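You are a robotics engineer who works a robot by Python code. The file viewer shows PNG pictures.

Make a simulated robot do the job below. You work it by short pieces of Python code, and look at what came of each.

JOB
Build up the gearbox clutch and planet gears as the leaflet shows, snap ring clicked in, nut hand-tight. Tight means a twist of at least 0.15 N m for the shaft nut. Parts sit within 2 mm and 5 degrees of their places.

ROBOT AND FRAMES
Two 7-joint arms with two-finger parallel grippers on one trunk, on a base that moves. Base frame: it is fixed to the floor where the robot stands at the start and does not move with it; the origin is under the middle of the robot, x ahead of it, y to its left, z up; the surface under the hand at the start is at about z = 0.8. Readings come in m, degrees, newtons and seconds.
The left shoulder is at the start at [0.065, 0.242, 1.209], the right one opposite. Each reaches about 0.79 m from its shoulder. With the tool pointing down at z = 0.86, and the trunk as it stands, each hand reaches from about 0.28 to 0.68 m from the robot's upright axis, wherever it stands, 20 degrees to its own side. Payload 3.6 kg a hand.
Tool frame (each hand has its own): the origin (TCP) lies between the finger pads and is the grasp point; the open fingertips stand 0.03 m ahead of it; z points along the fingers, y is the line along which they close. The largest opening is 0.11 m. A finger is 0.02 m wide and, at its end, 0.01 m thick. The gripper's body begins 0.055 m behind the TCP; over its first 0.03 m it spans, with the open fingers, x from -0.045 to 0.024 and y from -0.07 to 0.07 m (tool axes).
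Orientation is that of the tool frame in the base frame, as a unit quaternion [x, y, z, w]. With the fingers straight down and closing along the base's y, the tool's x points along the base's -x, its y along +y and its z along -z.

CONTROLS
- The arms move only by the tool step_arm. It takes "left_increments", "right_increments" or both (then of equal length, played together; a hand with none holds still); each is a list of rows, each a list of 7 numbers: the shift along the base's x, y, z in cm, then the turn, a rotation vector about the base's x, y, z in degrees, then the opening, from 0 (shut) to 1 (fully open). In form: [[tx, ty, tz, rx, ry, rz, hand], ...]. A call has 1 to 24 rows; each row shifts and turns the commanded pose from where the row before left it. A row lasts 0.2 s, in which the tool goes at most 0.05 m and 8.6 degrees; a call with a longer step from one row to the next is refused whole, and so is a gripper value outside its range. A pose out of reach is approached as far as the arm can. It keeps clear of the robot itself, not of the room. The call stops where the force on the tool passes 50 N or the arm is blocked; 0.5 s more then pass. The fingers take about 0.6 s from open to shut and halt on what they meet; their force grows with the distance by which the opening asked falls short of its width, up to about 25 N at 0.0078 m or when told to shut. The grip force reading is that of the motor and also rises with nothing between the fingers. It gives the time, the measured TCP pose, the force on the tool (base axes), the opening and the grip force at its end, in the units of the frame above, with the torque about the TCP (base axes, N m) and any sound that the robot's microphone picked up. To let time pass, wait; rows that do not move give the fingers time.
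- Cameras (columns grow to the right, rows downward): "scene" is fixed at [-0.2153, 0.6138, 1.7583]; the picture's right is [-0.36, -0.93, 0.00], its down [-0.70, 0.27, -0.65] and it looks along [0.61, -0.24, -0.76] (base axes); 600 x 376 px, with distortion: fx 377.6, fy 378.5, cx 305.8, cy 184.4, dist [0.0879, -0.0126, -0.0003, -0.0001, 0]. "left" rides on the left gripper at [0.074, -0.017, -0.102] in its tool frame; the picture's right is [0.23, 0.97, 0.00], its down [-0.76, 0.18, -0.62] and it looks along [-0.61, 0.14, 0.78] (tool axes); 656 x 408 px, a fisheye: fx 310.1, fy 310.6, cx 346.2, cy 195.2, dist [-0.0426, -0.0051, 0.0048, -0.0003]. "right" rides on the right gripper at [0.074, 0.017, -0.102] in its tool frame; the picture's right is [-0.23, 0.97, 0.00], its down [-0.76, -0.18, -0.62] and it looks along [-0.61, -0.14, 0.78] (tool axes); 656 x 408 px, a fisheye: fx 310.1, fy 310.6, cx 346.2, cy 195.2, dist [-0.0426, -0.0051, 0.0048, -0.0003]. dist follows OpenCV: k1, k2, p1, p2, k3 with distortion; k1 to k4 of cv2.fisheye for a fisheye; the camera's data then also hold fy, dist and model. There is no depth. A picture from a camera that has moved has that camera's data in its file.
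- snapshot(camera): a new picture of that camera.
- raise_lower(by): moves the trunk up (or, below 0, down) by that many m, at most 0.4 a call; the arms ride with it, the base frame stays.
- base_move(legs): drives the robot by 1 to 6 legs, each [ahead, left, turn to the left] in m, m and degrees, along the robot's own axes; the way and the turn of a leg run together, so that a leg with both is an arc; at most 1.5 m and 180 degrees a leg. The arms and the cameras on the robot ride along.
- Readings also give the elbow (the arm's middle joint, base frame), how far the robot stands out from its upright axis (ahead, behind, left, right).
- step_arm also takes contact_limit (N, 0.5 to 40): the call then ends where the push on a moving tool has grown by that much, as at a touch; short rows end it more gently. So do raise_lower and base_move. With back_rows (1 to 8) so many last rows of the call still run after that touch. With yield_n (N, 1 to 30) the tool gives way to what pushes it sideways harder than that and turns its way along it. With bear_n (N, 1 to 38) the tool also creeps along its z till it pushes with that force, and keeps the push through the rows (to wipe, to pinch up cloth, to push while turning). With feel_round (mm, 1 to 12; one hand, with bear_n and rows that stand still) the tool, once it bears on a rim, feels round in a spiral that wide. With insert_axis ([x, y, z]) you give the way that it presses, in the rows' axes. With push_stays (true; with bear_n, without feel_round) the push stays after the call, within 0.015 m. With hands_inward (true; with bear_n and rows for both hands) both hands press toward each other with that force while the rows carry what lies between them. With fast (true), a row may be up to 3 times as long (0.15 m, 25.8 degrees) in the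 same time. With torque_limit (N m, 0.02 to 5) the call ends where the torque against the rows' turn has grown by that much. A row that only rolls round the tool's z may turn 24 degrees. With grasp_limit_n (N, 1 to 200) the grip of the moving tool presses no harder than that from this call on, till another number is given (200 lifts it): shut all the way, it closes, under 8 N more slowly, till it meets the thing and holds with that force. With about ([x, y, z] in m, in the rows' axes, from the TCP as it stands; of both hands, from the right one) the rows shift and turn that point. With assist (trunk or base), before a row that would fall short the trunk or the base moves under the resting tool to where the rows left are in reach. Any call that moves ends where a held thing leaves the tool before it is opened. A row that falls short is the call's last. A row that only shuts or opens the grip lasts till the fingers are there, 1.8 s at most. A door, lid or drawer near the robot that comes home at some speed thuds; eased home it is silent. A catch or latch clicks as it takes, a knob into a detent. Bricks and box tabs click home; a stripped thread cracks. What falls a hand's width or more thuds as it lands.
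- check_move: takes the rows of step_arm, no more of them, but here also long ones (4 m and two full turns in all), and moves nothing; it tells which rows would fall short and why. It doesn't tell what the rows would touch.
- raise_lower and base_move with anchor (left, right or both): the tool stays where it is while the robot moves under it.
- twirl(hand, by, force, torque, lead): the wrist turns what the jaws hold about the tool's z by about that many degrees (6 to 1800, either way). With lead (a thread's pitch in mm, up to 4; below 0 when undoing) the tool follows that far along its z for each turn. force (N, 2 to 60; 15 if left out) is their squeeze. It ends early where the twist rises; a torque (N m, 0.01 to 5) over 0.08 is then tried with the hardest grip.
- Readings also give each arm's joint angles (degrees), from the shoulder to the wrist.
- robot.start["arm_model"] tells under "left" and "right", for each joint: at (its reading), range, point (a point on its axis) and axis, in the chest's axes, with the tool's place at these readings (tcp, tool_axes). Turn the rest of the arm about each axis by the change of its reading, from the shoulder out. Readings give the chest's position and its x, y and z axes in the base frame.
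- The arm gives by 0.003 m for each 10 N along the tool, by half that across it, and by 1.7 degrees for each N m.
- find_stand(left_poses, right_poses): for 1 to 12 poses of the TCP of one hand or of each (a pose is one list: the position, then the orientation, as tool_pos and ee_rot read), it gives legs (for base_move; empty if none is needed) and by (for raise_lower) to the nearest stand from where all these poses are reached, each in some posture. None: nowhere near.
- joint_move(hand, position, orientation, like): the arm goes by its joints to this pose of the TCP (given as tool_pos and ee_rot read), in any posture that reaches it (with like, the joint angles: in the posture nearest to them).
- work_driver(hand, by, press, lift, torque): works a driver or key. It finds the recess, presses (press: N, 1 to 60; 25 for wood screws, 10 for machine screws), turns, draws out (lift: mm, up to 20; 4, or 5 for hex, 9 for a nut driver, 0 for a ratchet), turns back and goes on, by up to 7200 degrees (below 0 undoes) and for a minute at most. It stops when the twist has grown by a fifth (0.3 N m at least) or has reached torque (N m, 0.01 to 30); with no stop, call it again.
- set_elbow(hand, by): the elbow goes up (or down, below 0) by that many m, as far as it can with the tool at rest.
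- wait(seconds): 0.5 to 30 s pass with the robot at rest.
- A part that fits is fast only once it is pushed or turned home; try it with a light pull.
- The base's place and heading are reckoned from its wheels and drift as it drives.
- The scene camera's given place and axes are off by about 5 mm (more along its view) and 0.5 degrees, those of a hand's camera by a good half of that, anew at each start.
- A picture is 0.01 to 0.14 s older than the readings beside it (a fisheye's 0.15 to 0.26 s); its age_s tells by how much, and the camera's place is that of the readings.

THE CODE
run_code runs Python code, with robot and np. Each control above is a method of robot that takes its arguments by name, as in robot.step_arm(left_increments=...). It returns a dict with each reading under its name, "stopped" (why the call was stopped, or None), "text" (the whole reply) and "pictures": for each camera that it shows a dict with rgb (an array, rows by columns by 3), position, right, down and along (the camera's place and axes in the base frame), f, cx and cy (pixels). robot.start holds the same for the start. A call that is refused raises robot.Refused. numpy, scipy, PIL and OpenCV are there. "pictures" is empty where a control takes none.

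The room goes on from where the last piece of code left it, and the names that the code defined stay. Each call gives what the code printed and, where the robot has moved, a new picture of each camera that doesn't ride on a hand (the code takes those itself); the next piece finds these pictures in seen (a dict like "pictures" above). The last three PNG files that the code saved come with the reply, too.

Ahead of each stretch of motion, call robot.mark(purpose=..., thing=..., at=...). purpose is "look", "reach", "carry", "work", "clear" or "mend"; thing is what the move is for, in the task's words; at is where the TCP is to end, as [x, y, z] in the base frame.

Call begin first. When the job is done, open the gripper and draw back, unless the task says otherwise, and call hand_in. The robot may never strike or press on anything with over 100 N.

Request:
begin()

```text
The code runs in /workdir/runs/start0.
time: 0.0
left_tool_pos: [0.413, 0.4196, 1.1173]
left_ee_rot: [-0.001, 1.0, 0.0, 0.0]
left_contact_force: [-0.1, 0.3, 0.6]
left_wrist_torque: [-0.02, -0.02, -0.01]
left_finger_gap: 0.1098
left_finger_force: 0.0
left_joint angles: [87.5, 75.5, -60.2, 107.5, 149.8, -142.6, 88.1]
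left_elbow: [0.168, 0.5348, 1.2066]
right_tool_pos: [0.4125, 0.0124, 1.1788]
right_ee_rot: [0.001, 1.0, 0.0, 0.0]
right_contact_force: [0.0, 0.0, 0.3]
right_wrist_torque: [0.04, 0.03, -0.02]
right_finger_gap: 0.1101
right_finger_force: 0.1
right_joint angles: [127.0, 10.2, -95.8, 92.4, -95.2, 107.7, -134.1]
right_elbow: [0.3405, -0.2673, 1.3638]
trunk travel left (down, up): [-0.325, 0.438]
robot x, y, heading: [0.0009, 0.001, 0.1]
stands out: [0.471, 0.286, 0.606, 0.325]
chest position: [0.0458, 0.0007, 1.2116]
chest axes: [[0.992, 0.0, -0.1264], [0.0, 1.0, -0.0002], [0.1264, 0.0002, 0.992]]
at 0 s; pictures: scene
```

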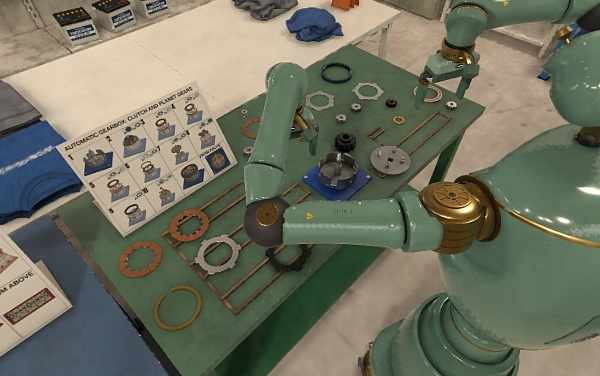

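```python
from PIL import Image
import cv2, os
print(os.getcwd())
print(robot.start.keys())
P={}
for c in ['scene','left','right']:
    r=robot.snapshot(camera=c)
    p=r['pictures'][c]
    P[c]=p
    print(c,{k:v for k,v in p.items() if k!='rgb'})
    im=Image.fromarray(p['rgb'])
    im.resize((im.width*2,im.height*2),Image.LANCZOS).save(f'{c}0.png')
print(robot.start['arm_model'])
```

```text
/workdir/runs/start0
dict_keys(['stopped', 'text', 'time', 'left_tool_pos', 'left_ee_rot', 'left_contact_force', 'left_wrist_torque', 'left_finger_gap', 'left_finger_force', 'left_joint angles', 'left_elbow', 'right_tool_pos', 'right_ee_rot', 'right_contact_force', 'right_wrist_torque', 'right_finger_gap', 'right_finger_force', 'right_joint angles', 'right_elbow', 'trunk travel left (down, up)', 'robot x, y, heading', 'stands out', 'chest position', 'chest axes', 'pictures', 'arm_model'])
scene {'position': array([-0.2153,  0.6138,  1.7583]), 'right': array([-0.3619, -0.9322,  0.    ]), 'down': array([-0.7045,  0.2735, -0.6549]), 'along': array([ 0.6105, -0.237 , -0.7557]), 'f': 377.6, 'cx': 305.8, 'cy': 184.4, 'fy': 378.5, 'dist': array([ 0.0879, -0.0126, -0.0003, -0.0001,  0.    ]), 'model': 'radial', 'age_s': 0.105}
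left {'position': array([0.3388, 0.4026, 1.2191]), 'right': array([-0.2289,  0.9735,  0.001 ]), 'down': array([0.7623, 0.1786, 0.6221]), 'along': array([ 0.6053,  0.1432, -0.783 ]), 'f': 310.1, 'cx': 346.2, 'cy': 195.2, 'fy': 310.6, 'dist': array([-0.0426, -0.0051,  0.0048, -0.0003]), 'model': 'fisheye', 'age_s': 0.244}
right {'position': array([0.3377, 0.0295, 1.2802]), 'right': array([0.2279, 0.9737, 0.0019]), 'down': array([ 0.7605, -0.1792,  0.6241]), 'along': array([ 0.608 , -0.1408, -0.7814]), 'f': 310.1, 'cx': 346.2, 'cy': 195.2, 'fy': 310.6, 'dist': array([-0.0426, -0.0051,  0.0048, -0.0003]), 'model': 'fisheye', 'age_s': 0.232}
{'left': {'at': [87.55, 75.48, -60.18, 107.54, 149.83, -142.6, 88.09], 'range': [[-66.0, 170.0], [-23.0, 147.0], [-147.0, 147.0], [2.0, 144.0], [-164.0, 164.0], [-164.0, 164.0], [-172.0, 172.0]], 'point': [[0.0194, 0.1734, 0.0002], [0.0194, 0.2415, 0.0003], [0.0428, 0.3321, -0.0007], [0.1226, 0.5372, 0.0105], [0.2058, 0.5162, 0.055], [0.3516, 0.4184, 0.1418], [0.3586, 0.4185, 0.0872]], 'axis': [[0.0, -1.0, -0.0002], [0.0423, -0.0002, 0.9991], [-0.2505, -0.9681, 0.0104], [0.4443, -0.1245, -0.8872], [-0.7447, 0.4992, -0.443], [-0.9218, -0.0303, 0.3864], [-0.1267, -0.0009, 0.9919]], 'slides': [False, False, False, False, False, False, False], 'tcp': [0.3757, 0.4186, -0.0467], 'tool_axes': [[-0.9919, -0.0012, -0.1267], [-0.0013, 1.0, 0.0007], [0.1267, 0.0009, -0.9919]]}, 'right': {'at': [126.96, 10.2, -95.82, 92.39, -95.22, 107.73, -134.07], 'range': [[-66.0, 170.0], [-23.0, 147.0], [-147.0, 147.0], [2.0, 144.0], [-164.0, 164.0], [-164.0, 164.0], [-172.0, 172.0]], 'point': [[0.0194, -0.1739, 0.0002], [0.0194, -0.242, 0.0002], [0.093, -0.2585, 0.0556], [0.2705, -0.2687, 0.1856], [0.3092, -0.1818, 0.203], [0.3423, 0.0112, 0.2031], [0.3493, 0.0113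, 0.1485]], 'axis': [[0.0, -1.0, -0.0002], [0.6017, 0.0002, -0.7987], [0.7861, -0.1772, 0.5922], [-0.5843, 0.0997, 0.8054], [0.1688, 0.9857, 0.0004], [-0.5541, 0.6026, -0.5744], [0.1265, 0.0009, -0.992]], 'slides': [False, False, False, False, False, False, False], 'tcp': [0.3663, 0.0114, 0.0146], 'tool_axes': [[-0.992, -0.0002, -0.1265], [-0.0003, 1.0, 0.0008], [0.1265, 0.0009, -0.992]]}}
at 0 s; pictures: scene0.png, left0.png, right0.png
```

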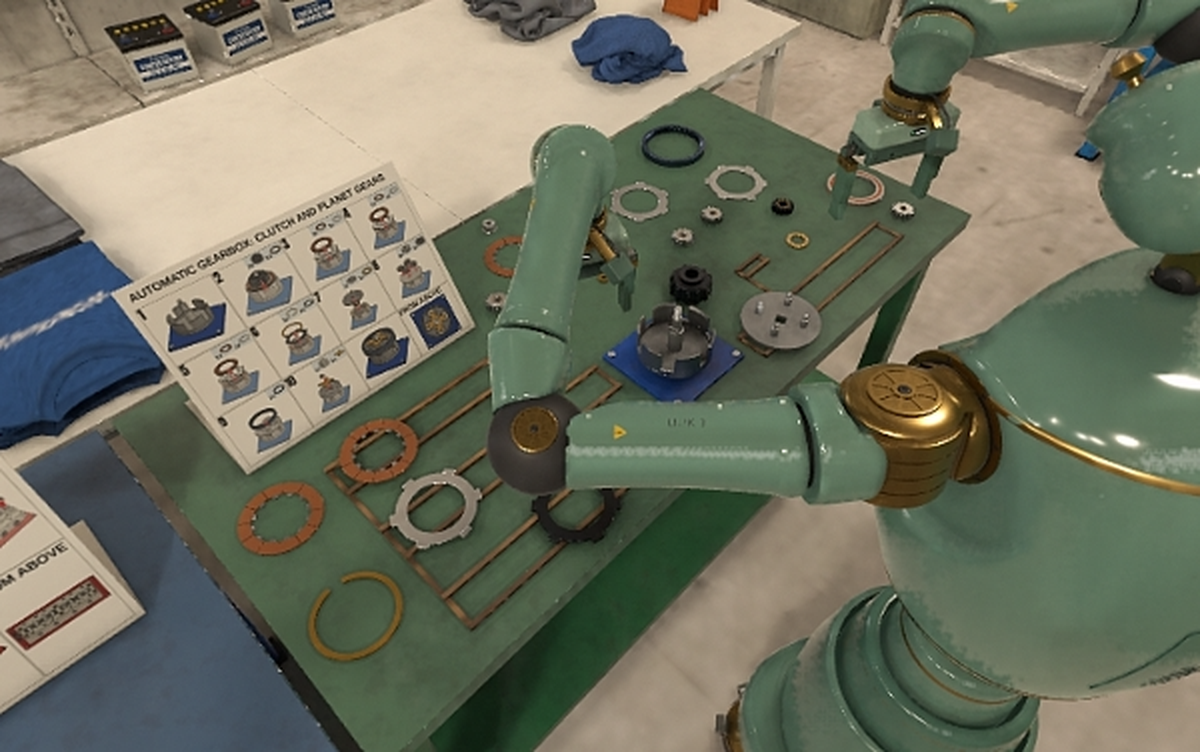

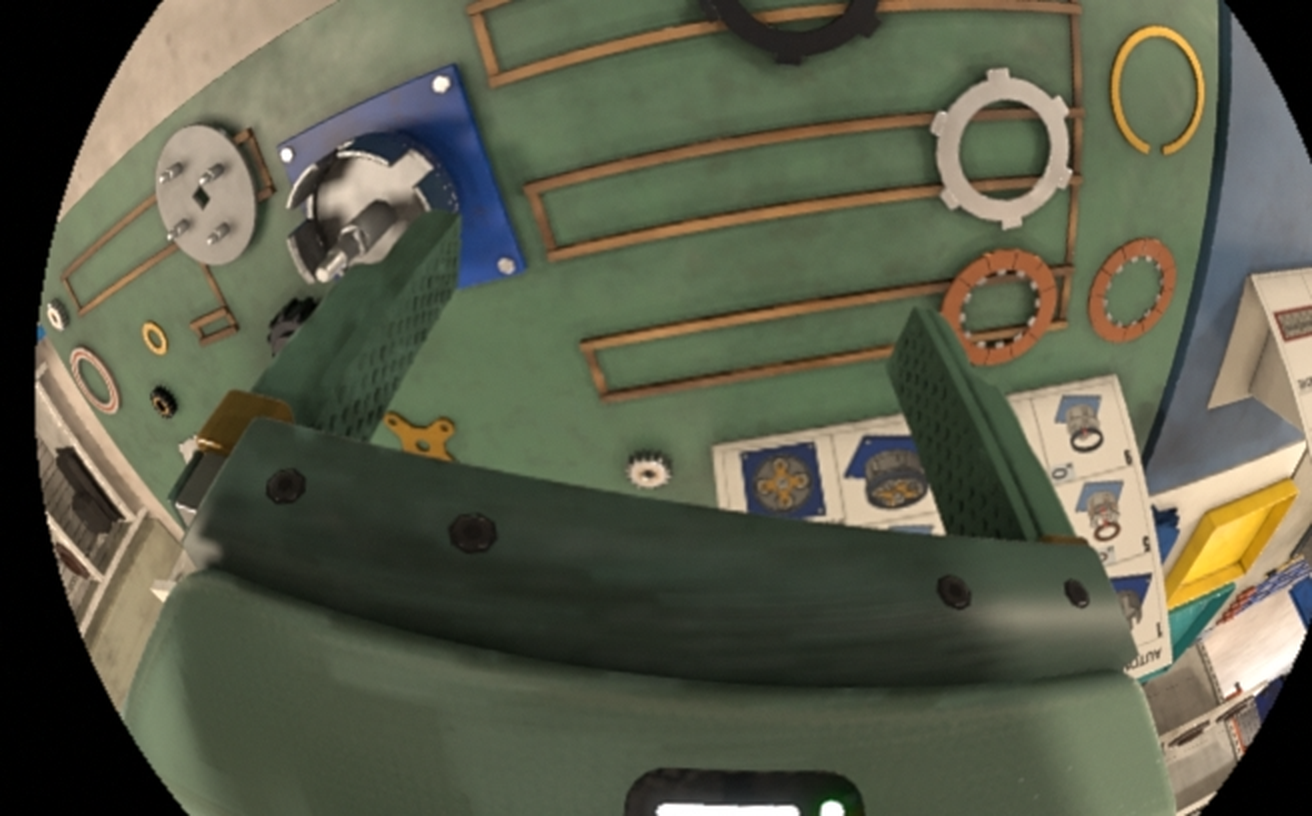

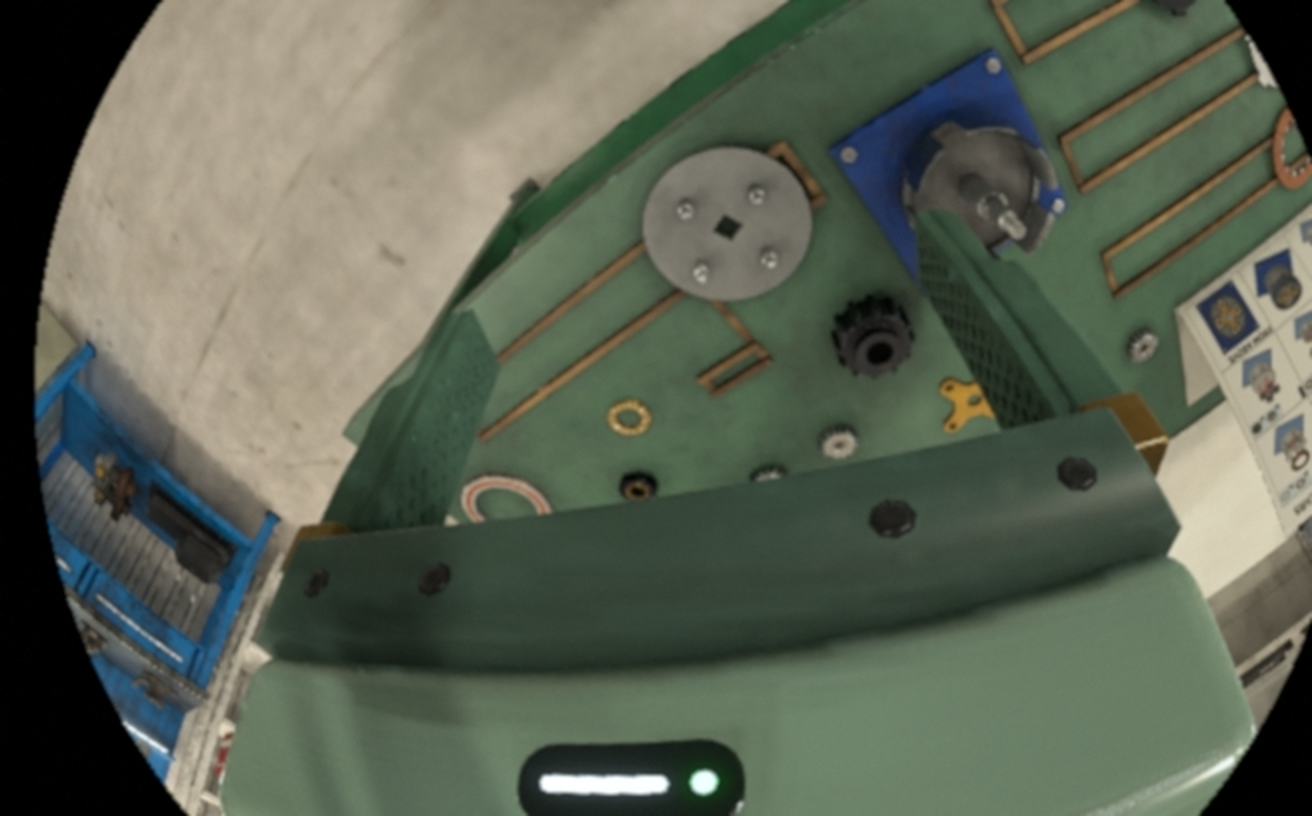

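```python
from scipy.spatial.transform import Rotation as Rot
def snap(c,n=1):
    acc=None
    for i in range(n):
        p=robot.snapshot(camera=c)['pictures'][c]
        acc=p['rgb'].astype(np.float32) if acc is None else acc+p['rgb']
    p=dict(p); p['rgb']=np.clip(acc/n+0.5,0,255).astype(np.uint8); p['rgbf']=acc/n
    return p
def camR(p): return np.array([p['right'],p['down'],p['along']],float)
def proj(p,X):
    X=np.asarray(X,float); sh=X.shape[:-1]
    Xc=(X.reshape(-1,3)-p['position'])@camR(p).T
    d=p['dist']
    if p['model']=='fisheye':
        r=np.hypot(Xc[:,0],Xc[:,1])+1e-12; th=np.arctan2(r,Xc[:,2])
        td=th*(1+d[0]*th**2+d[1]*th**4+d[2]*th**6+d[3]*th**8)
        x=Xc[:,0]/r*td; y=Xc[:,1]/r*td
    else:
        a=Xc[:,0]/Xc[:,2]; b=Xc[:,1]/Xc[:,2]; r2=a*a+b*b
        k=1+d[0]*r2+d[1]*r2**2+d[4]*r2**3
        x=a*k+2*d[2]*a*b+d[3]*(r2+2*a*a); y=b*k+d[2]*(r2+2*b*b)+2*d[3]*a*b
    return np.stack([x*p['f']+p['cx'],y*p['fy']+p['cy']],-1).reshape(sh+(2,))
def ray(p,uv):
    uv=np.asarray(uv,float).reshape(-1,2)
    x=(uv[:,0]-p['cx'])/p['f']; y=(uv[:,1]-p['cy'])/p['fy']; d=p['dist']
    if p['model']=='fisheye':
        td=np.hypot(x,y)+1e-12; th=td.copy()
        for i in range(20):
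            th=td/(1+d[0]*th**2+d[1]*th**4+d[2]*th**6+d[3]*th**8)
        v=np.stack([x/td*np.sin(th),y/td*np.sin(th),np.cos(th)],-1)
    else:
        a=x.copy(); b=y.copy()
        for i in range(30):
            r2=a*a+b*b;k=1+d[0]*r2+d[1]*r2**2+d[4]*r2**3
            a=(x-2*d[2]*a*b-d[3]*(r2+2*a*a))/k; b=(y-d[2]*(r2+2*b*b)-2*d[3]*a*b)/k
        v=np.stack([a,b,np.ones_like(a)],-1); v/=np.linalg.norm(v,axis=1)[:,None]
    return v@camR(p)
def back(p,uv,z):
    v=ray(p,uv); t=(z-p['position'][2])/v[:,2]
    return (p['position']+v*t[:,None]).squeeze()
def tri(obs):
    A=np.zeros((3,3));b=np.zeros(3);L=[]
    for p,uv in obs:
        v=ray(p,uv)[0];M=np.eye(3)-np.outer(v,v);A+=M;b+=M@p['position'];L.append((M,p['position']))
    X=np.linalg.solve(A,b)
    return X,[np.linalg.norm(M@(X-o)) for M,o in L]
def crop(p,x0,y0,x1,y1,s,name=None):
    a=p['rgb'][y0:y1,x0:x1]
    a=cv2.resize(a,None,fx=s,fy=s,interpolation=cv2.INTER_CUBIC)
    if name: Image.fromarray(a).save(name)
    return a
def top(p,c,z,half,res,name=None,grid=0.01,hy=None):
    # picture up = +x, picture left = +y
    hx=half; hy=hy or half
    nx=int(round(2*hx/res)); ny=int(round(2*hy/res))
    xs=c[0]+hx-(np.arange(nx)+.5)*res; ys=c[1]+hy-(np.arange(ny)+.5)*res
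    XX,YY=np.meshgrid(xs,ys,indexing='ij')
    uv=proj(p,np.stack([XX,YY,np.full_like(XX,z)],-1)).astype(np.float32)
    a=cv2.remap(p['rgb'],uv[...,0],uv[...,1],cv2.INTER_CUBIC)
    if grid:
        a=a.copy()
        for gx in np.arange(np.ceil((c[0]-hx)/grid),np.floor((c[0]+hx)/grid)+1)*grid:
            r=int((c[0]+hx-gx)/res); cv2.line(a,(0,r),(8,r),(255,255,0),1); cv2.putText(a,f'{gx:.2f}',(10,r+4),0,0.35,(255,255,0),1)
        for gy in np.arange(np.ceil((c[1]-hy)/grid),np.floor((c[1]+hy)/grid)+1)*grid:
            r=int((c[1]+hy-gy)/res); cv2.line(a,(r,0),(r,8),(255,255,0),1); cv2.putText(a,f'{gy:.2f}',(r-14,20),0,0.35,(255,255,0),1)
    if name: Image.fromarray(a).save(name)
    return a
S0=snap('scene',12); L0=snap('left',8); R0=snap('right',8)
src=np.float32([[112,291],[393,163],[474,327],[247,474]])/2
dst=np.float32([[0,0],[1400,0],[1400,1000],[0,1000]])
H=cv2.getPerspectiveTransform(src,dst)
w=cv2.warpPerspective(S0['rgbf'],H,(1400,1000),flags=cv2.INTER_LANCZOS4)
Image.fromarray(np.clip(w,0,255).astype(np.uint8)).save('leaf.png')
top(S0,(0.55,0.3),0.8,0.35,0.001,'top.png',0.05,0.65)
print(robot.snapshot(camera='scene')['text'])
```

```text
taken
at 0 s; pictures: leaf.png, top.png
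```

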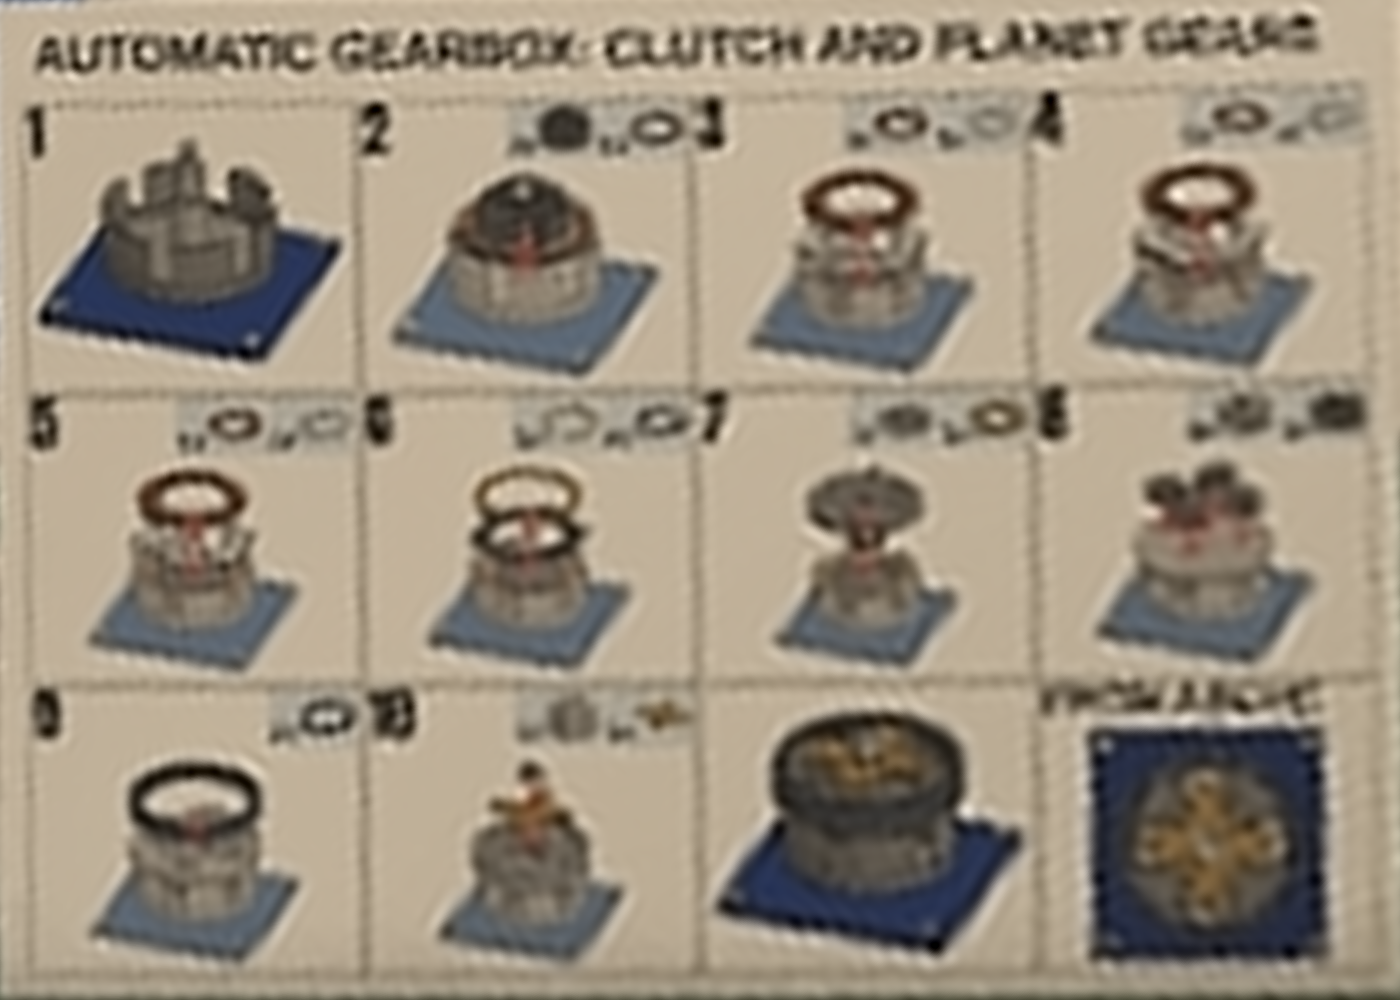

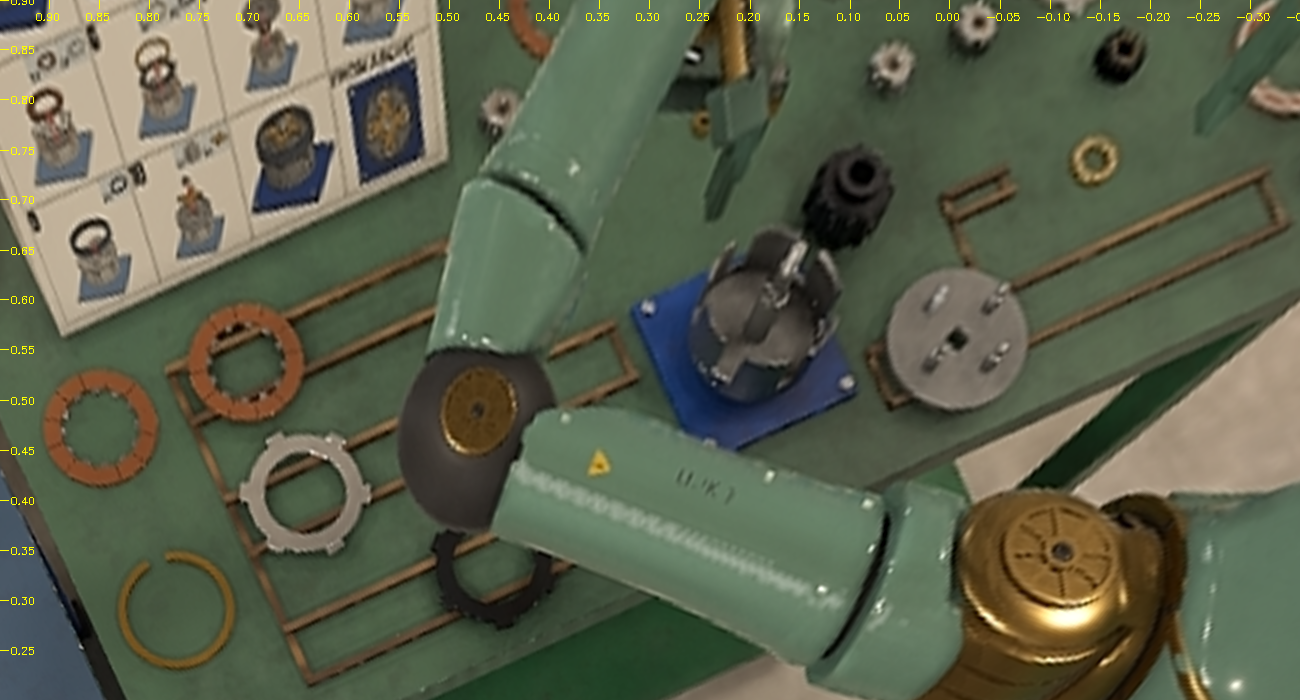

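```python
top(S0,(0.75,0.25),0.8,0.55,0.001,'top.png',0.05,0.75)
top(L0,(0.55,0.35),0.8,0.35,0.0008,'topL.png',0.05,0.6)
top(R0,(0.7,0.1),0.8,0.35,0.0008,'topR.png',0.05,0.55)
```

```text
at 0 s; pictures: top.png, topL.png, topR.png
```

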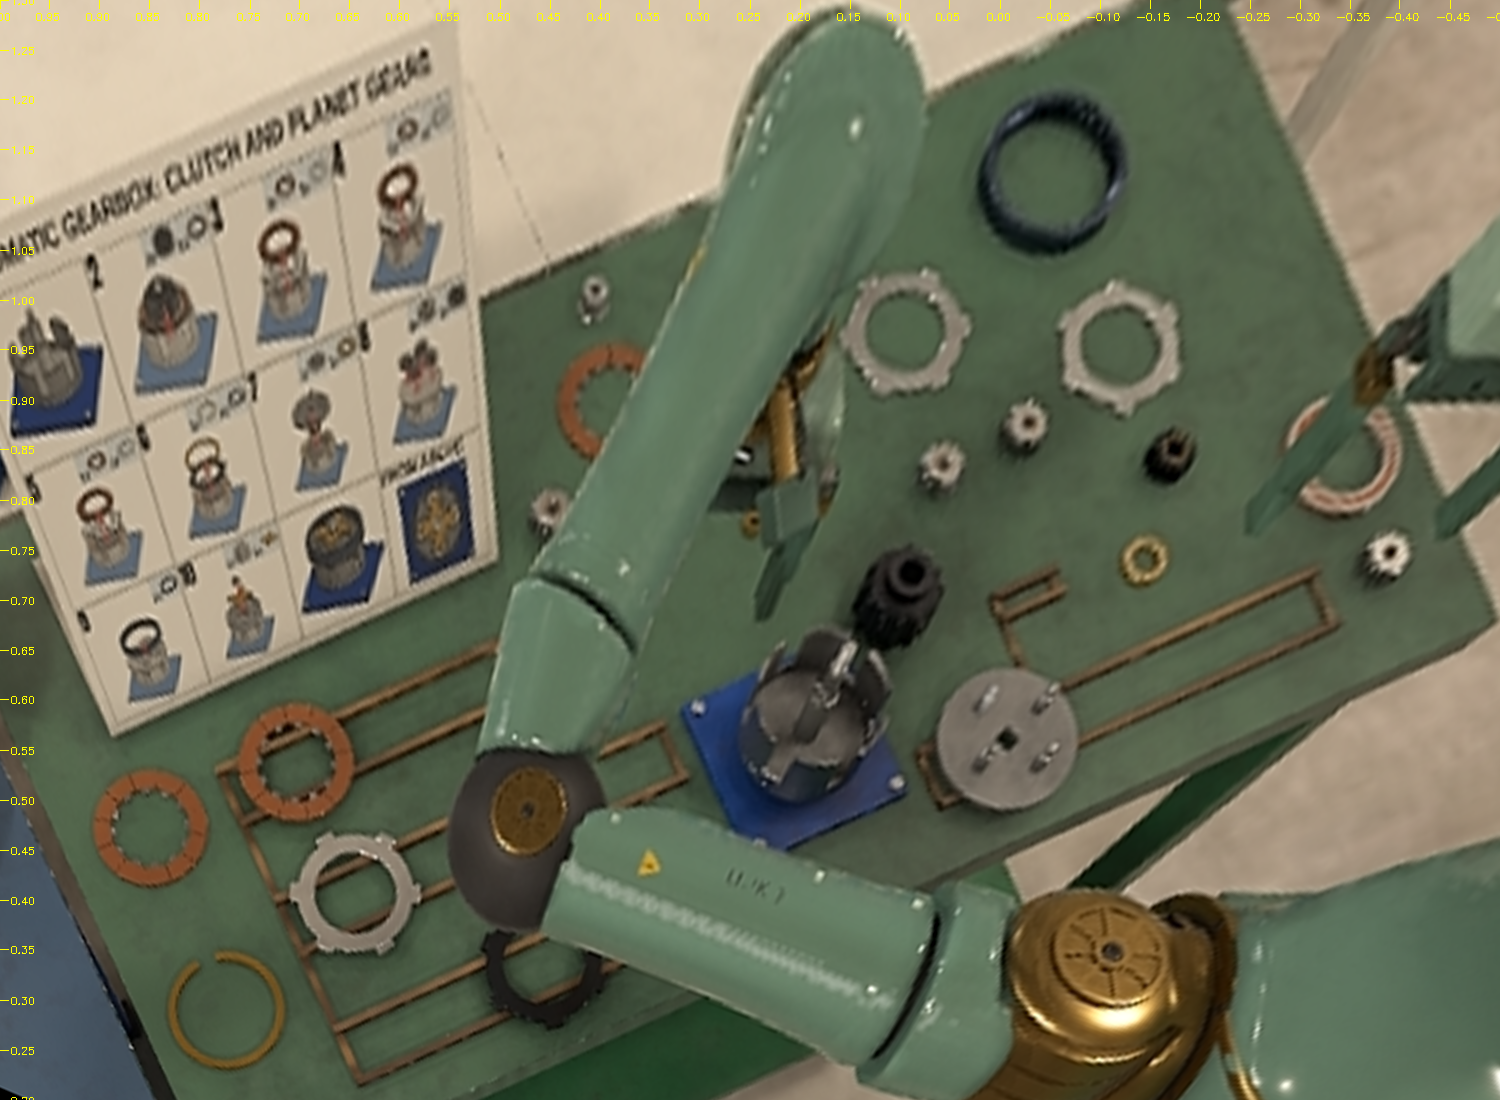

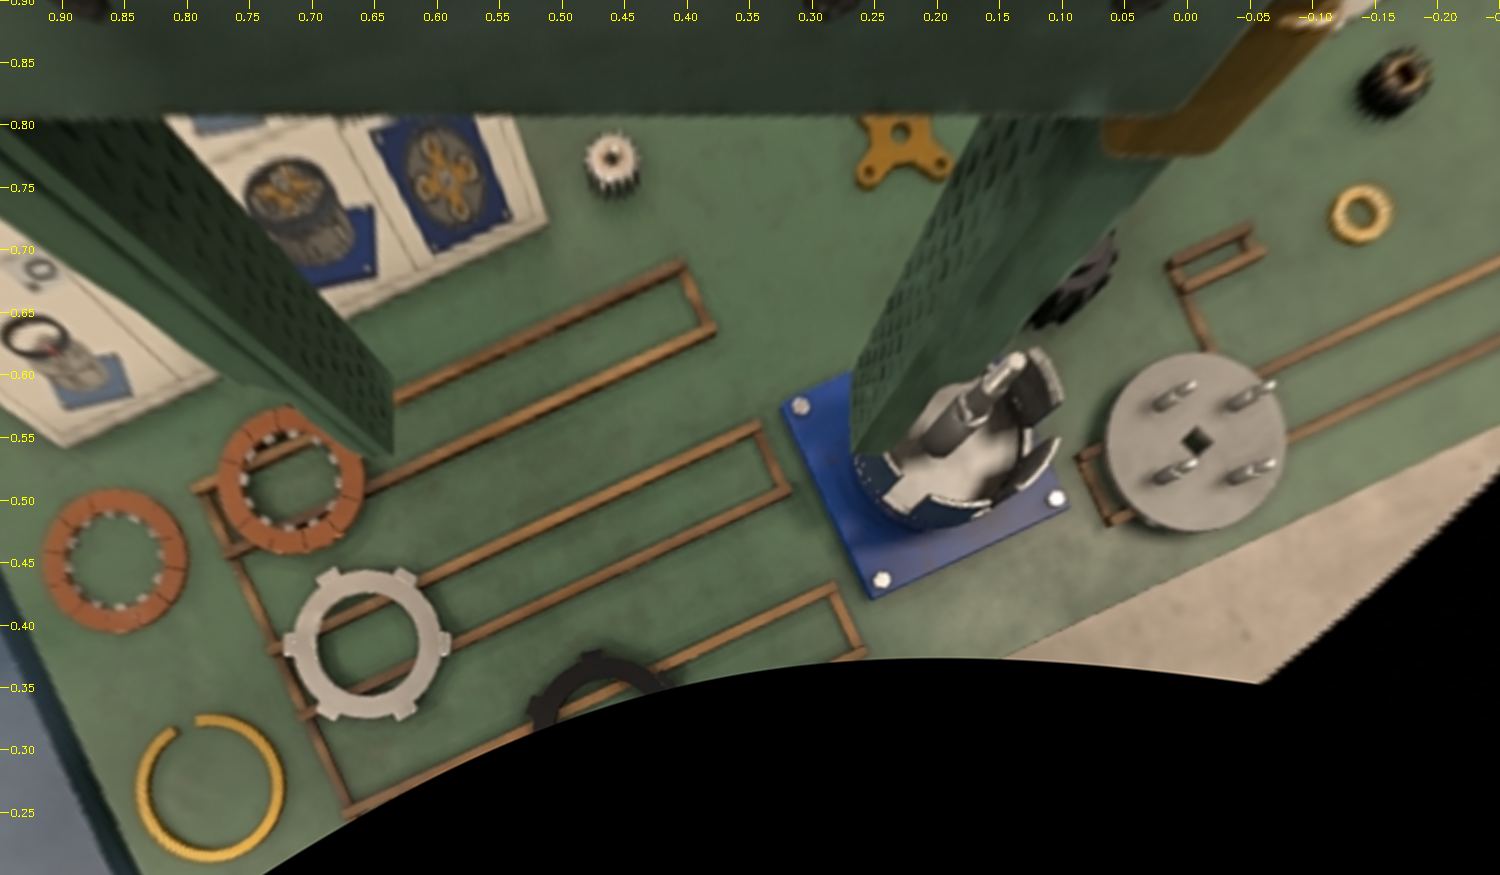

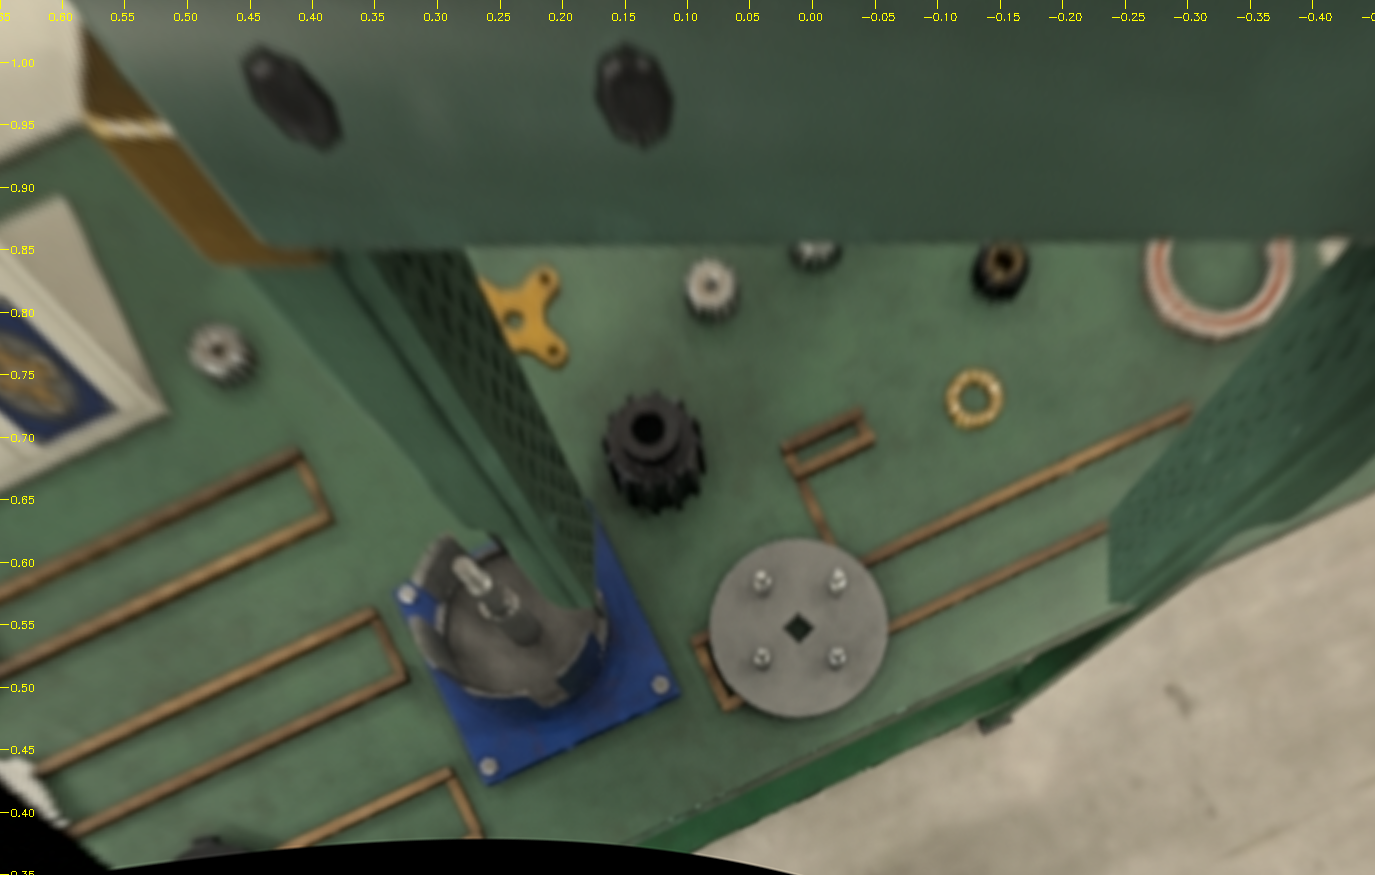

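```python
def h(u,v): return ((u+.5)/2-.5,(v+.5)/2-.5)
pairs={'bolt1':((441,84),(993,66),None),'bolt2':((288,155),(850,155),(737,353)),'bolt3':((506,266),(1058,206),(612,355)),
'carhole':((202,197),(728,228),(780,319)),'thrust':((154,338),(629,418),(797,241)),'planet':((649,470),(1144,346),(497,300)),
'railc':((526,187),(1061,140),(598,368)),'railc2':((583,343),(1103,256),None),'shaft':((322,275),(1016,228),(678,309)),'spider':((423,445),(983,407),None),'basec':((456,64),(993,49),None),'basec2':((277,141),(831,151),(745,355))}
for k,(a,b,c) in pairs.items():
    X,e=tri([(L0,h(*a)),(R0,h(*b))]); s=''
    if c: s=(proj(S0,X)-h(*c)).round(1)
    print(k,X.round(4),np.round(e,4),s)
a=crop(L0,130,20,280,160,6); b=crop(R0,400,15,550,200,6); c=crop(S0,295,120,420,210,8)
Image.fromarray(a).save('a.png');Image.fromarray(b).save('b.png');Image.fromarray(c).save('c.png')
```

```text
bolt1 [0.4332 0.2508 0.8164] [0.0009 0.0009] 
bolt2 [0.4956 0.119  0.8177] [0.0009 0.0009] [-1.3  2.1]
bolt3 [0.566  0.3133 0.8174] [0.0004 0.0004] [-0.7  2.2]
carhole [0.5385 0.0119 0.8185] [0.0015 0.0015] [-0.7  1.9]
thrust [ 0.7198 -0.1255  0.8113] [0.0015 0.0015] [-1.2  1.3]
planet [0.75   0.4579 0.8183] [0.0008 0.0008] [-0.2  4.2]
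railc [0.5045 0.3204 0.8092] [0.001 0.001] [11.1 11.2]
railc2 [0.6301 0.3801 0.8083] [0.0012 0.0012] 
shaft [0.5299 0.2144 0.9221] [0.0017 0.0017] [-0.1  2.4]
spider [0.777  0.2381 0.8226] [0.006 0.006] 
basec [0.42   0.2568 0.807 ] [0.0012 0.0012] 
basec2 [0.4881 0.1047 0.8144] [0.0036 0.0036] [-0.5  2.1]
at 0 s; pictures: a.png, b.png, c.png
```

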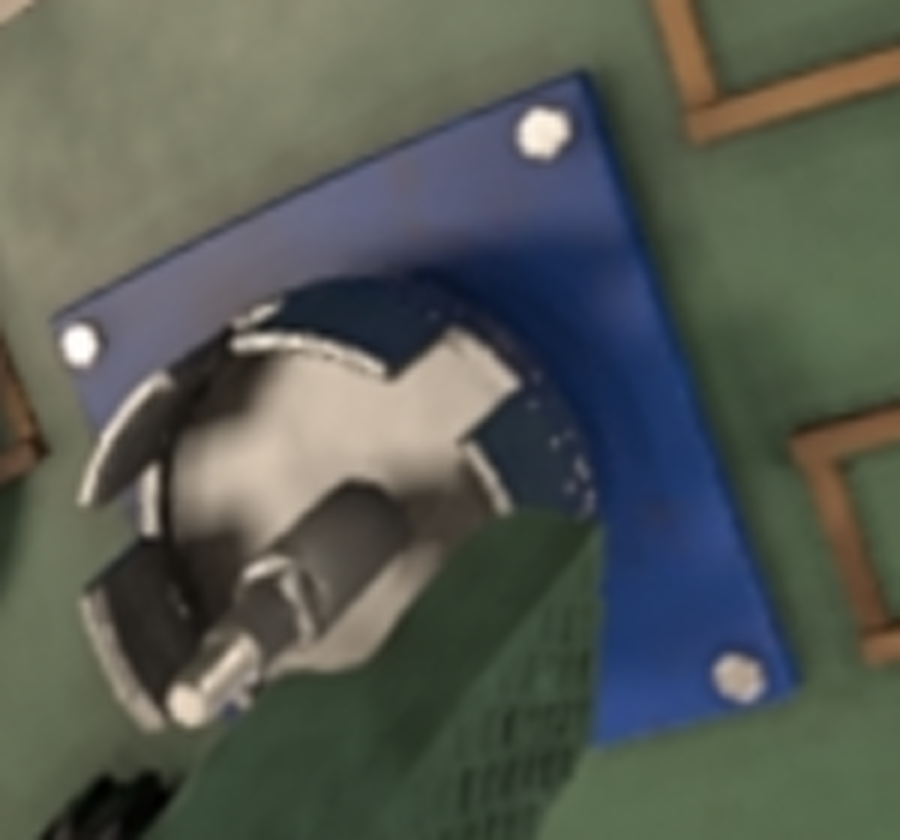

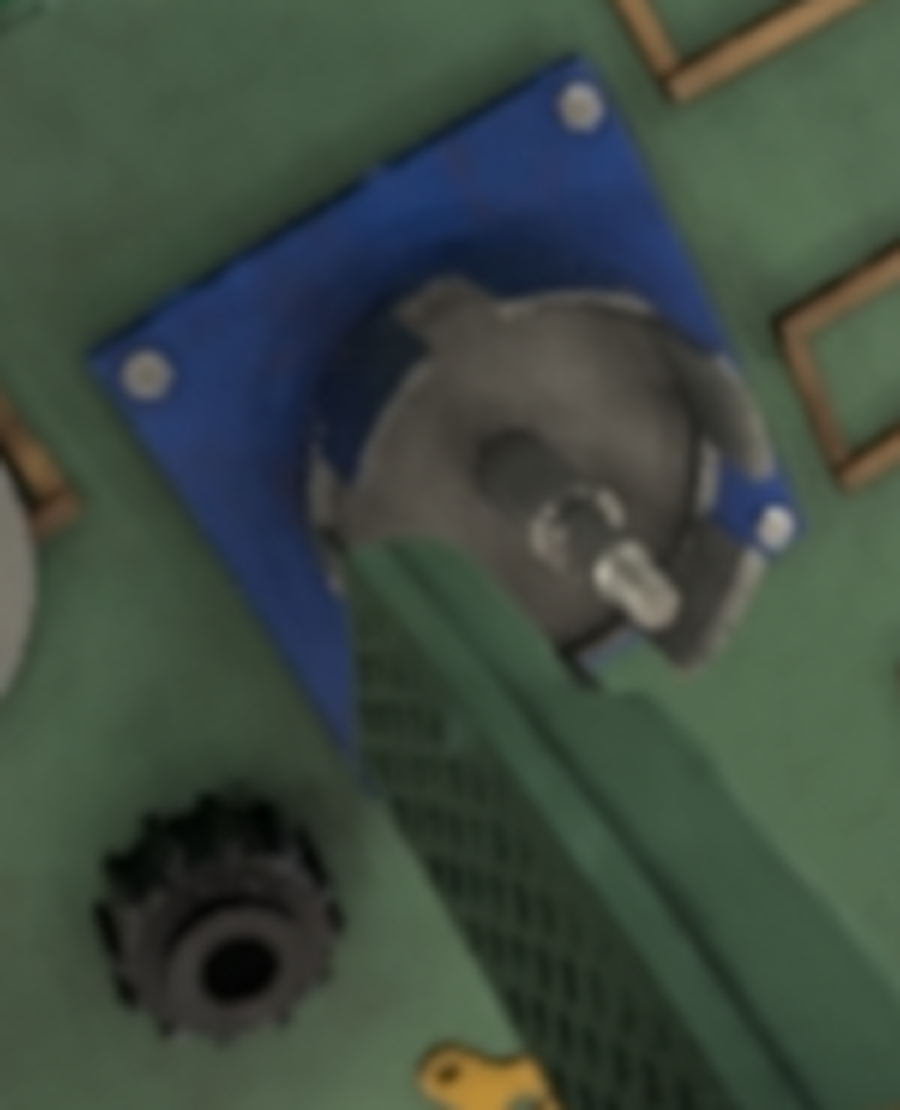

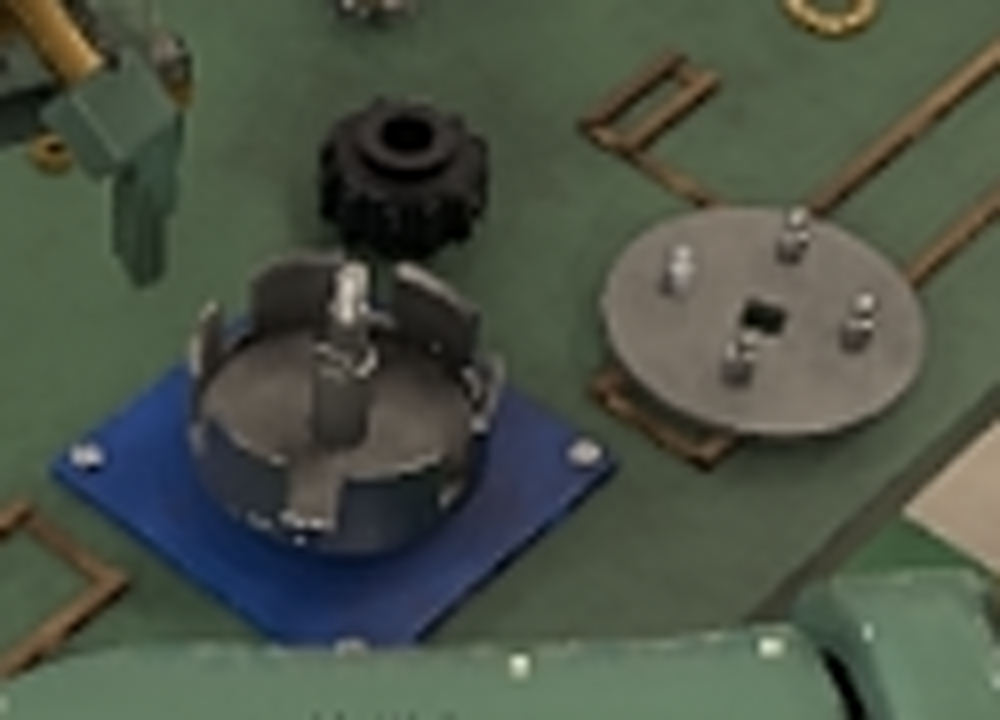

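```python
def Rdown(yaw):  # yaw in deg: 0 => tool x along -x, y along +y
    return Rot.from_euler('z',yaw,degrees=True)*Rot.from_quat([0,1,0,0])
def pose(x,y,z,yaw): return [x,y,z]+list(Rdown(yaw).as_quat())
parts={'drum':(0.53,0.214),'hub':(0.665,0.12),'piston':(0.83,-0.32),'st1':(0.385,0.65),'st2':(0.95,0.10),'st3':(0.94,-0.11),'fr1':(0.515,0.71),'fr2':(0.455,0.85),'fr3':(0.88,0.395),'press':(0.32,0.465),'snap':(0.27,0.78),'car':(0.54,0.01),'thr':(0.72,-0.125),'sun':(0.82,-0.15),'p1':(0.75,0.458),'p2':(0.81,0.075),'p3':(0.85,-0.005),'p4':(0.72,-0.375),'ring':(1.10,-0.045),'spider':(0.79,0.235),'nut':(0.975,0.41)}
for k,(x,y) in parts.items():
    o=[]
    for hd in ['left_poses','right_poses']:
        try:
            r=robot.find_stand(**{hd:[pose(x,y,0.835,24)]})
            o.append((r.get('legs'),r.get('by')))
        except Exception as e: o.append(str(e))
    print(k,o)
print(r)
```

```text
drum [([], -0.1), ([[0.15, 0.075, 0.0]], -0.1)]
hub [([[0.075, 0.0, 0.0]], -0.2), ([[0.15, 0.075, 0.0]], -0.2)]
piston [([[0.3, -0.375, 0.0]], -0.1), ([[0.225, -0.15, 0.0]], -0.2)]
st1 [([], -0.2), ([[0.0, 0.375, 0.0], [0.0, 0.0, 30.0]], -0.1)]
st2 [([[0.225, -0.075, 0.0], [0.0, 0.0, -30.0]], -0.2), ([[0.225, -0.075, 0.0], [0.0, 0.0, 60.0]], -0.2)]
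st3 [([[0.3, -0.225, 0.0], [0.0, 0.0, -15.0]], -0.2), ([[0.225, -0.075, 0.0], [0.0, 0.0, 60.0]], -0.1)]
fr1 [([[0.075, 0.15, 0.0]], -0.1), ([[0.0, 0.3, 0.0], [0.0, 0.0, 60.0]], -0.2)]
fr2 [([[0.075, 0.225, 0.0]], -0.1), ([[-0.075, 0.45, 0.0], [0.0, 0.0, 60.0]], -0.2)]
fr3 [([[0.15, 0.075, 0.0], [0.0, 0.0, -30.0]], -0.2), ([[0.15, 0.075, 0.0], [0.0, 0.0, 90.0]], -0.2)]
press [([], 0.0), ([[0.0, 0.3, 0.0]], -0.1)]
snap [([[0.0, 0.15, 0.0]], 0.0), ([[-0.075, 0.525, 0.0], [0.0, 0.0, 15.0]], -0.2)]
car [([[0.075, -0.075, 0.0]], 0.0), ([], -0.2)]
thr [([[0.15, -0.15, 0.0], [0.0, 0.0, -15.0]], -0.1), ([[0.15, 0.075, 0.0]], -0.1)]
sun [([[0.225, -0.225, 0.0]], -0.2), ([[0.15, 0.0, 0.0], [0.0, 0.0, 15.0]], -0.2)]
p1 [([[0.15, 0.075, 0.0]], -0.2), ([[0.075, 0.225, 0.0], [0.0, 0.0, 60.0]], -0.2)]
p2 [([[0.15, 0.0, 0.0], [0.0, 0.0, -15.0]], -0.2), ([[0.15, 0.0, 0.0], [0.0, 0.0, 30.0]], -0.2)]
p3 [([[0.225, -0.225, 0.0]], -0.2), ([[0.15, 0.0, 0.0], [0.0, 0.0, 30.0]], -0.2)]
p4 [([[0.3, -0.375, 0.0]], 0.0), ([[0.15, -0.075, 0.0]], -0.1)]
ring [([[0.9, -0.675, 0.0]], 0.0), ([[0.3, -0.225, 0.0], [0.0, 0.0, 90.0]], -0.2)]
spider [([[0.225, -0.075, 0.0]], -0.1), ([[0.15, 0.075, 0.0], [0.0, 0.0, 30.0]], -0.2)]
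nut [(None, None), (None, None)]
{'stopped': None, 'text': 'legs: None\nby: None', 'legs': None, 'by': None, 'pictures': {}}
at 0 s; pictures: scene
```

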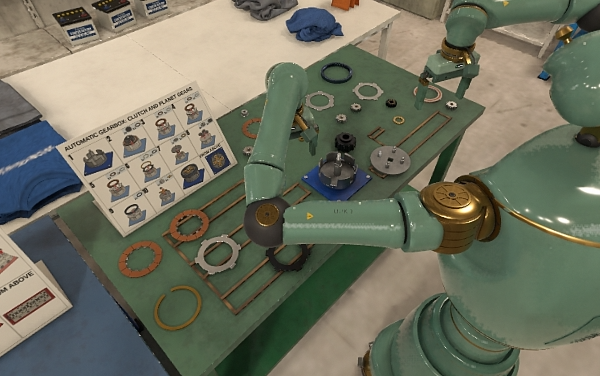

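```python
st=robot.start
p0=np.array(st['left_tool_pos'])
for x in [0.6,0.66,0.70,0.74,0.78,0.82,0.9]:
    d=(np.array([x,0.242,0.835])-p0)*100
    r=robot.check_move(left_increments=[list(d)+[0,0,0,1]])
    print(x,r['text'])
```

```text
0.6 every row is in reach
0.66 left hand would fall short: row 1 (row 1: the arm is stretched; short by 0.024 m and 0.0 degrees; the last pose is in reach with the trunk moved by -0.15 m; with assist the robot looks for a place from which the rows are in reach)
0.7 left hand would fall short: row 1 (row 1: the arm is stretched; short by 0.072 m and 0.0 degrees; the last pose is in reach with the trunk moved by -0.2 m; with assist the robot looks for a place from which the rows are in reach)
0.74 left hand would fall short: row 1 (row 1: the arm is stretched; short by 0.119 m and 0.0 degrees; the last pose is in reach with the trunk moved by -0.2 m; with assist the robot looks for a place from which the rows are in reach)
0.78 left hand would fall short: row 1 (row 1: the arm is stretched; short by 0.164 m and 0.0 degrees; the last pose is in reach with the trunk moved by -0.3 m; with assist the robot looks for a place from which the rows are in reach)
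0.82 left hand would fall short: row 1 (row 1: the arm is stretched; short by 0.207 m and 0.0 degrees; no clear posture reaches the last pose from here; it does with the base 0.1 m ahead and 0.0 to the left and the trunk moved by -0.3; with assist the robot looks for a place from which the rows are in reach)
0.9 left hand would fall short: row 1 (row 1: the arm is stretched; short by 0.291 m and 0.0 degrees; no clear posture reaches the last pose from here; it does with the base 0.2 m ahead and 0.0 to the left and the trunk moved by -0.3; with assist the robot looks for a place from which the rows are in reach)
at 0 s; pictures: scene
```

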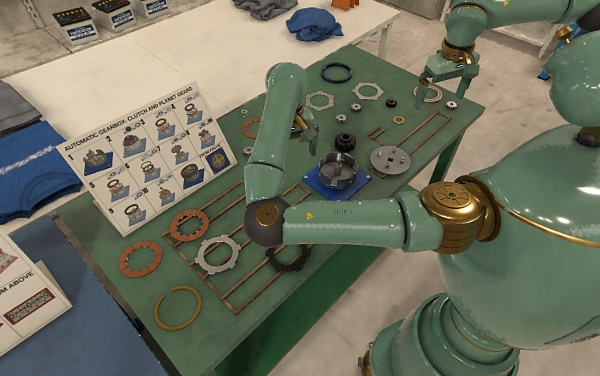

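```python
LOG=[]
def keep(r):
    global cur
    if 'left_tool_pos' in r: cur=r
    LOG.append({k:v for k,v in r.items() if k!='pictures'})
    return r
cur=robot.start
def state(p,hand):
    p['tcp']=np.array(cur[hand+'_tool_pos']); p['quat']=np.array(cur[hand+'_ee_rot']); p['gap']=cur[hand+'_finger_gap']; p['hand']=hand; p['base']=cur['robot x, y, heading'] if 'robot x, y, heading' in cur else None
    return p
state(L0,'left');state(R0,'right')
robot.mark(purpose='reach',thing='piston ring (drive up to the bench)',at=[0.83,-0.32,0.84])
r=keep(robot.base_move(legs=[[0.172,0.008,25.3]]))
print(r['text'])
L1=state(snap('left',6),'left');R1=state(snap('right',6),'right');S1=snap('scene',8)
crop(L1,0,0,656,408,2,'a.png');crop(R1,0,0,656,408,2,'b.png');crop(S1,0,0,600,376,2,'c.png');
```

```text
time: 3.2
left_tool_pos: [0.3602, 0.6007, 1.1171]
left_ee_rot: [-0.22, 0.976, 0.001, -0.001]
left_contact_force: [0.8, 0.1, -0.9]
left_wrist_torque: [-0.02, -0.04, 0.02]
left_finger_gap: 0.1098
left_finger_force: 0.1
left_joint angles: [87.5, 75.5, -60.2, 107.6, 149.9, -142.6, 88.1]
left_elbow: [0.0909, 0.6032, 1.2077]
right_tool_pos: [0.5324, 0.232, 1.1792]
right_ee_rot: [-0.219, 0.976, 0.0, 0.0]
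right_contact_force: [0.2, 0.2, 0.3]
right_wrist_torque: [0.0, -0.01, 0.01]
right_finger_gap: 0.1101
right_finger_force: 0.0
right_joint angles: [127.0, 10.2, -95.8, 92.4, -95.2, 107.8, -134.1]
right_elbow: [0.589, -0.0512, 1.3645]
trunk travel left (down, up): [-0.325, 0.438]
robot x, y, heading: [0.1636, 0.0498, 25.1]
stands out: [0.471, 0.323, 0.606, 0.325]
chest position: [0.2062, 0.0658, 1.2111]
chest axes: [[0.8971, 0.4233, -0.1262], [-0.4268, 0.9044, -0.0001], [0.1141, 0.054, 0.992]]
at 3 s; pictures: scene, a.png, b.png, c.png
```

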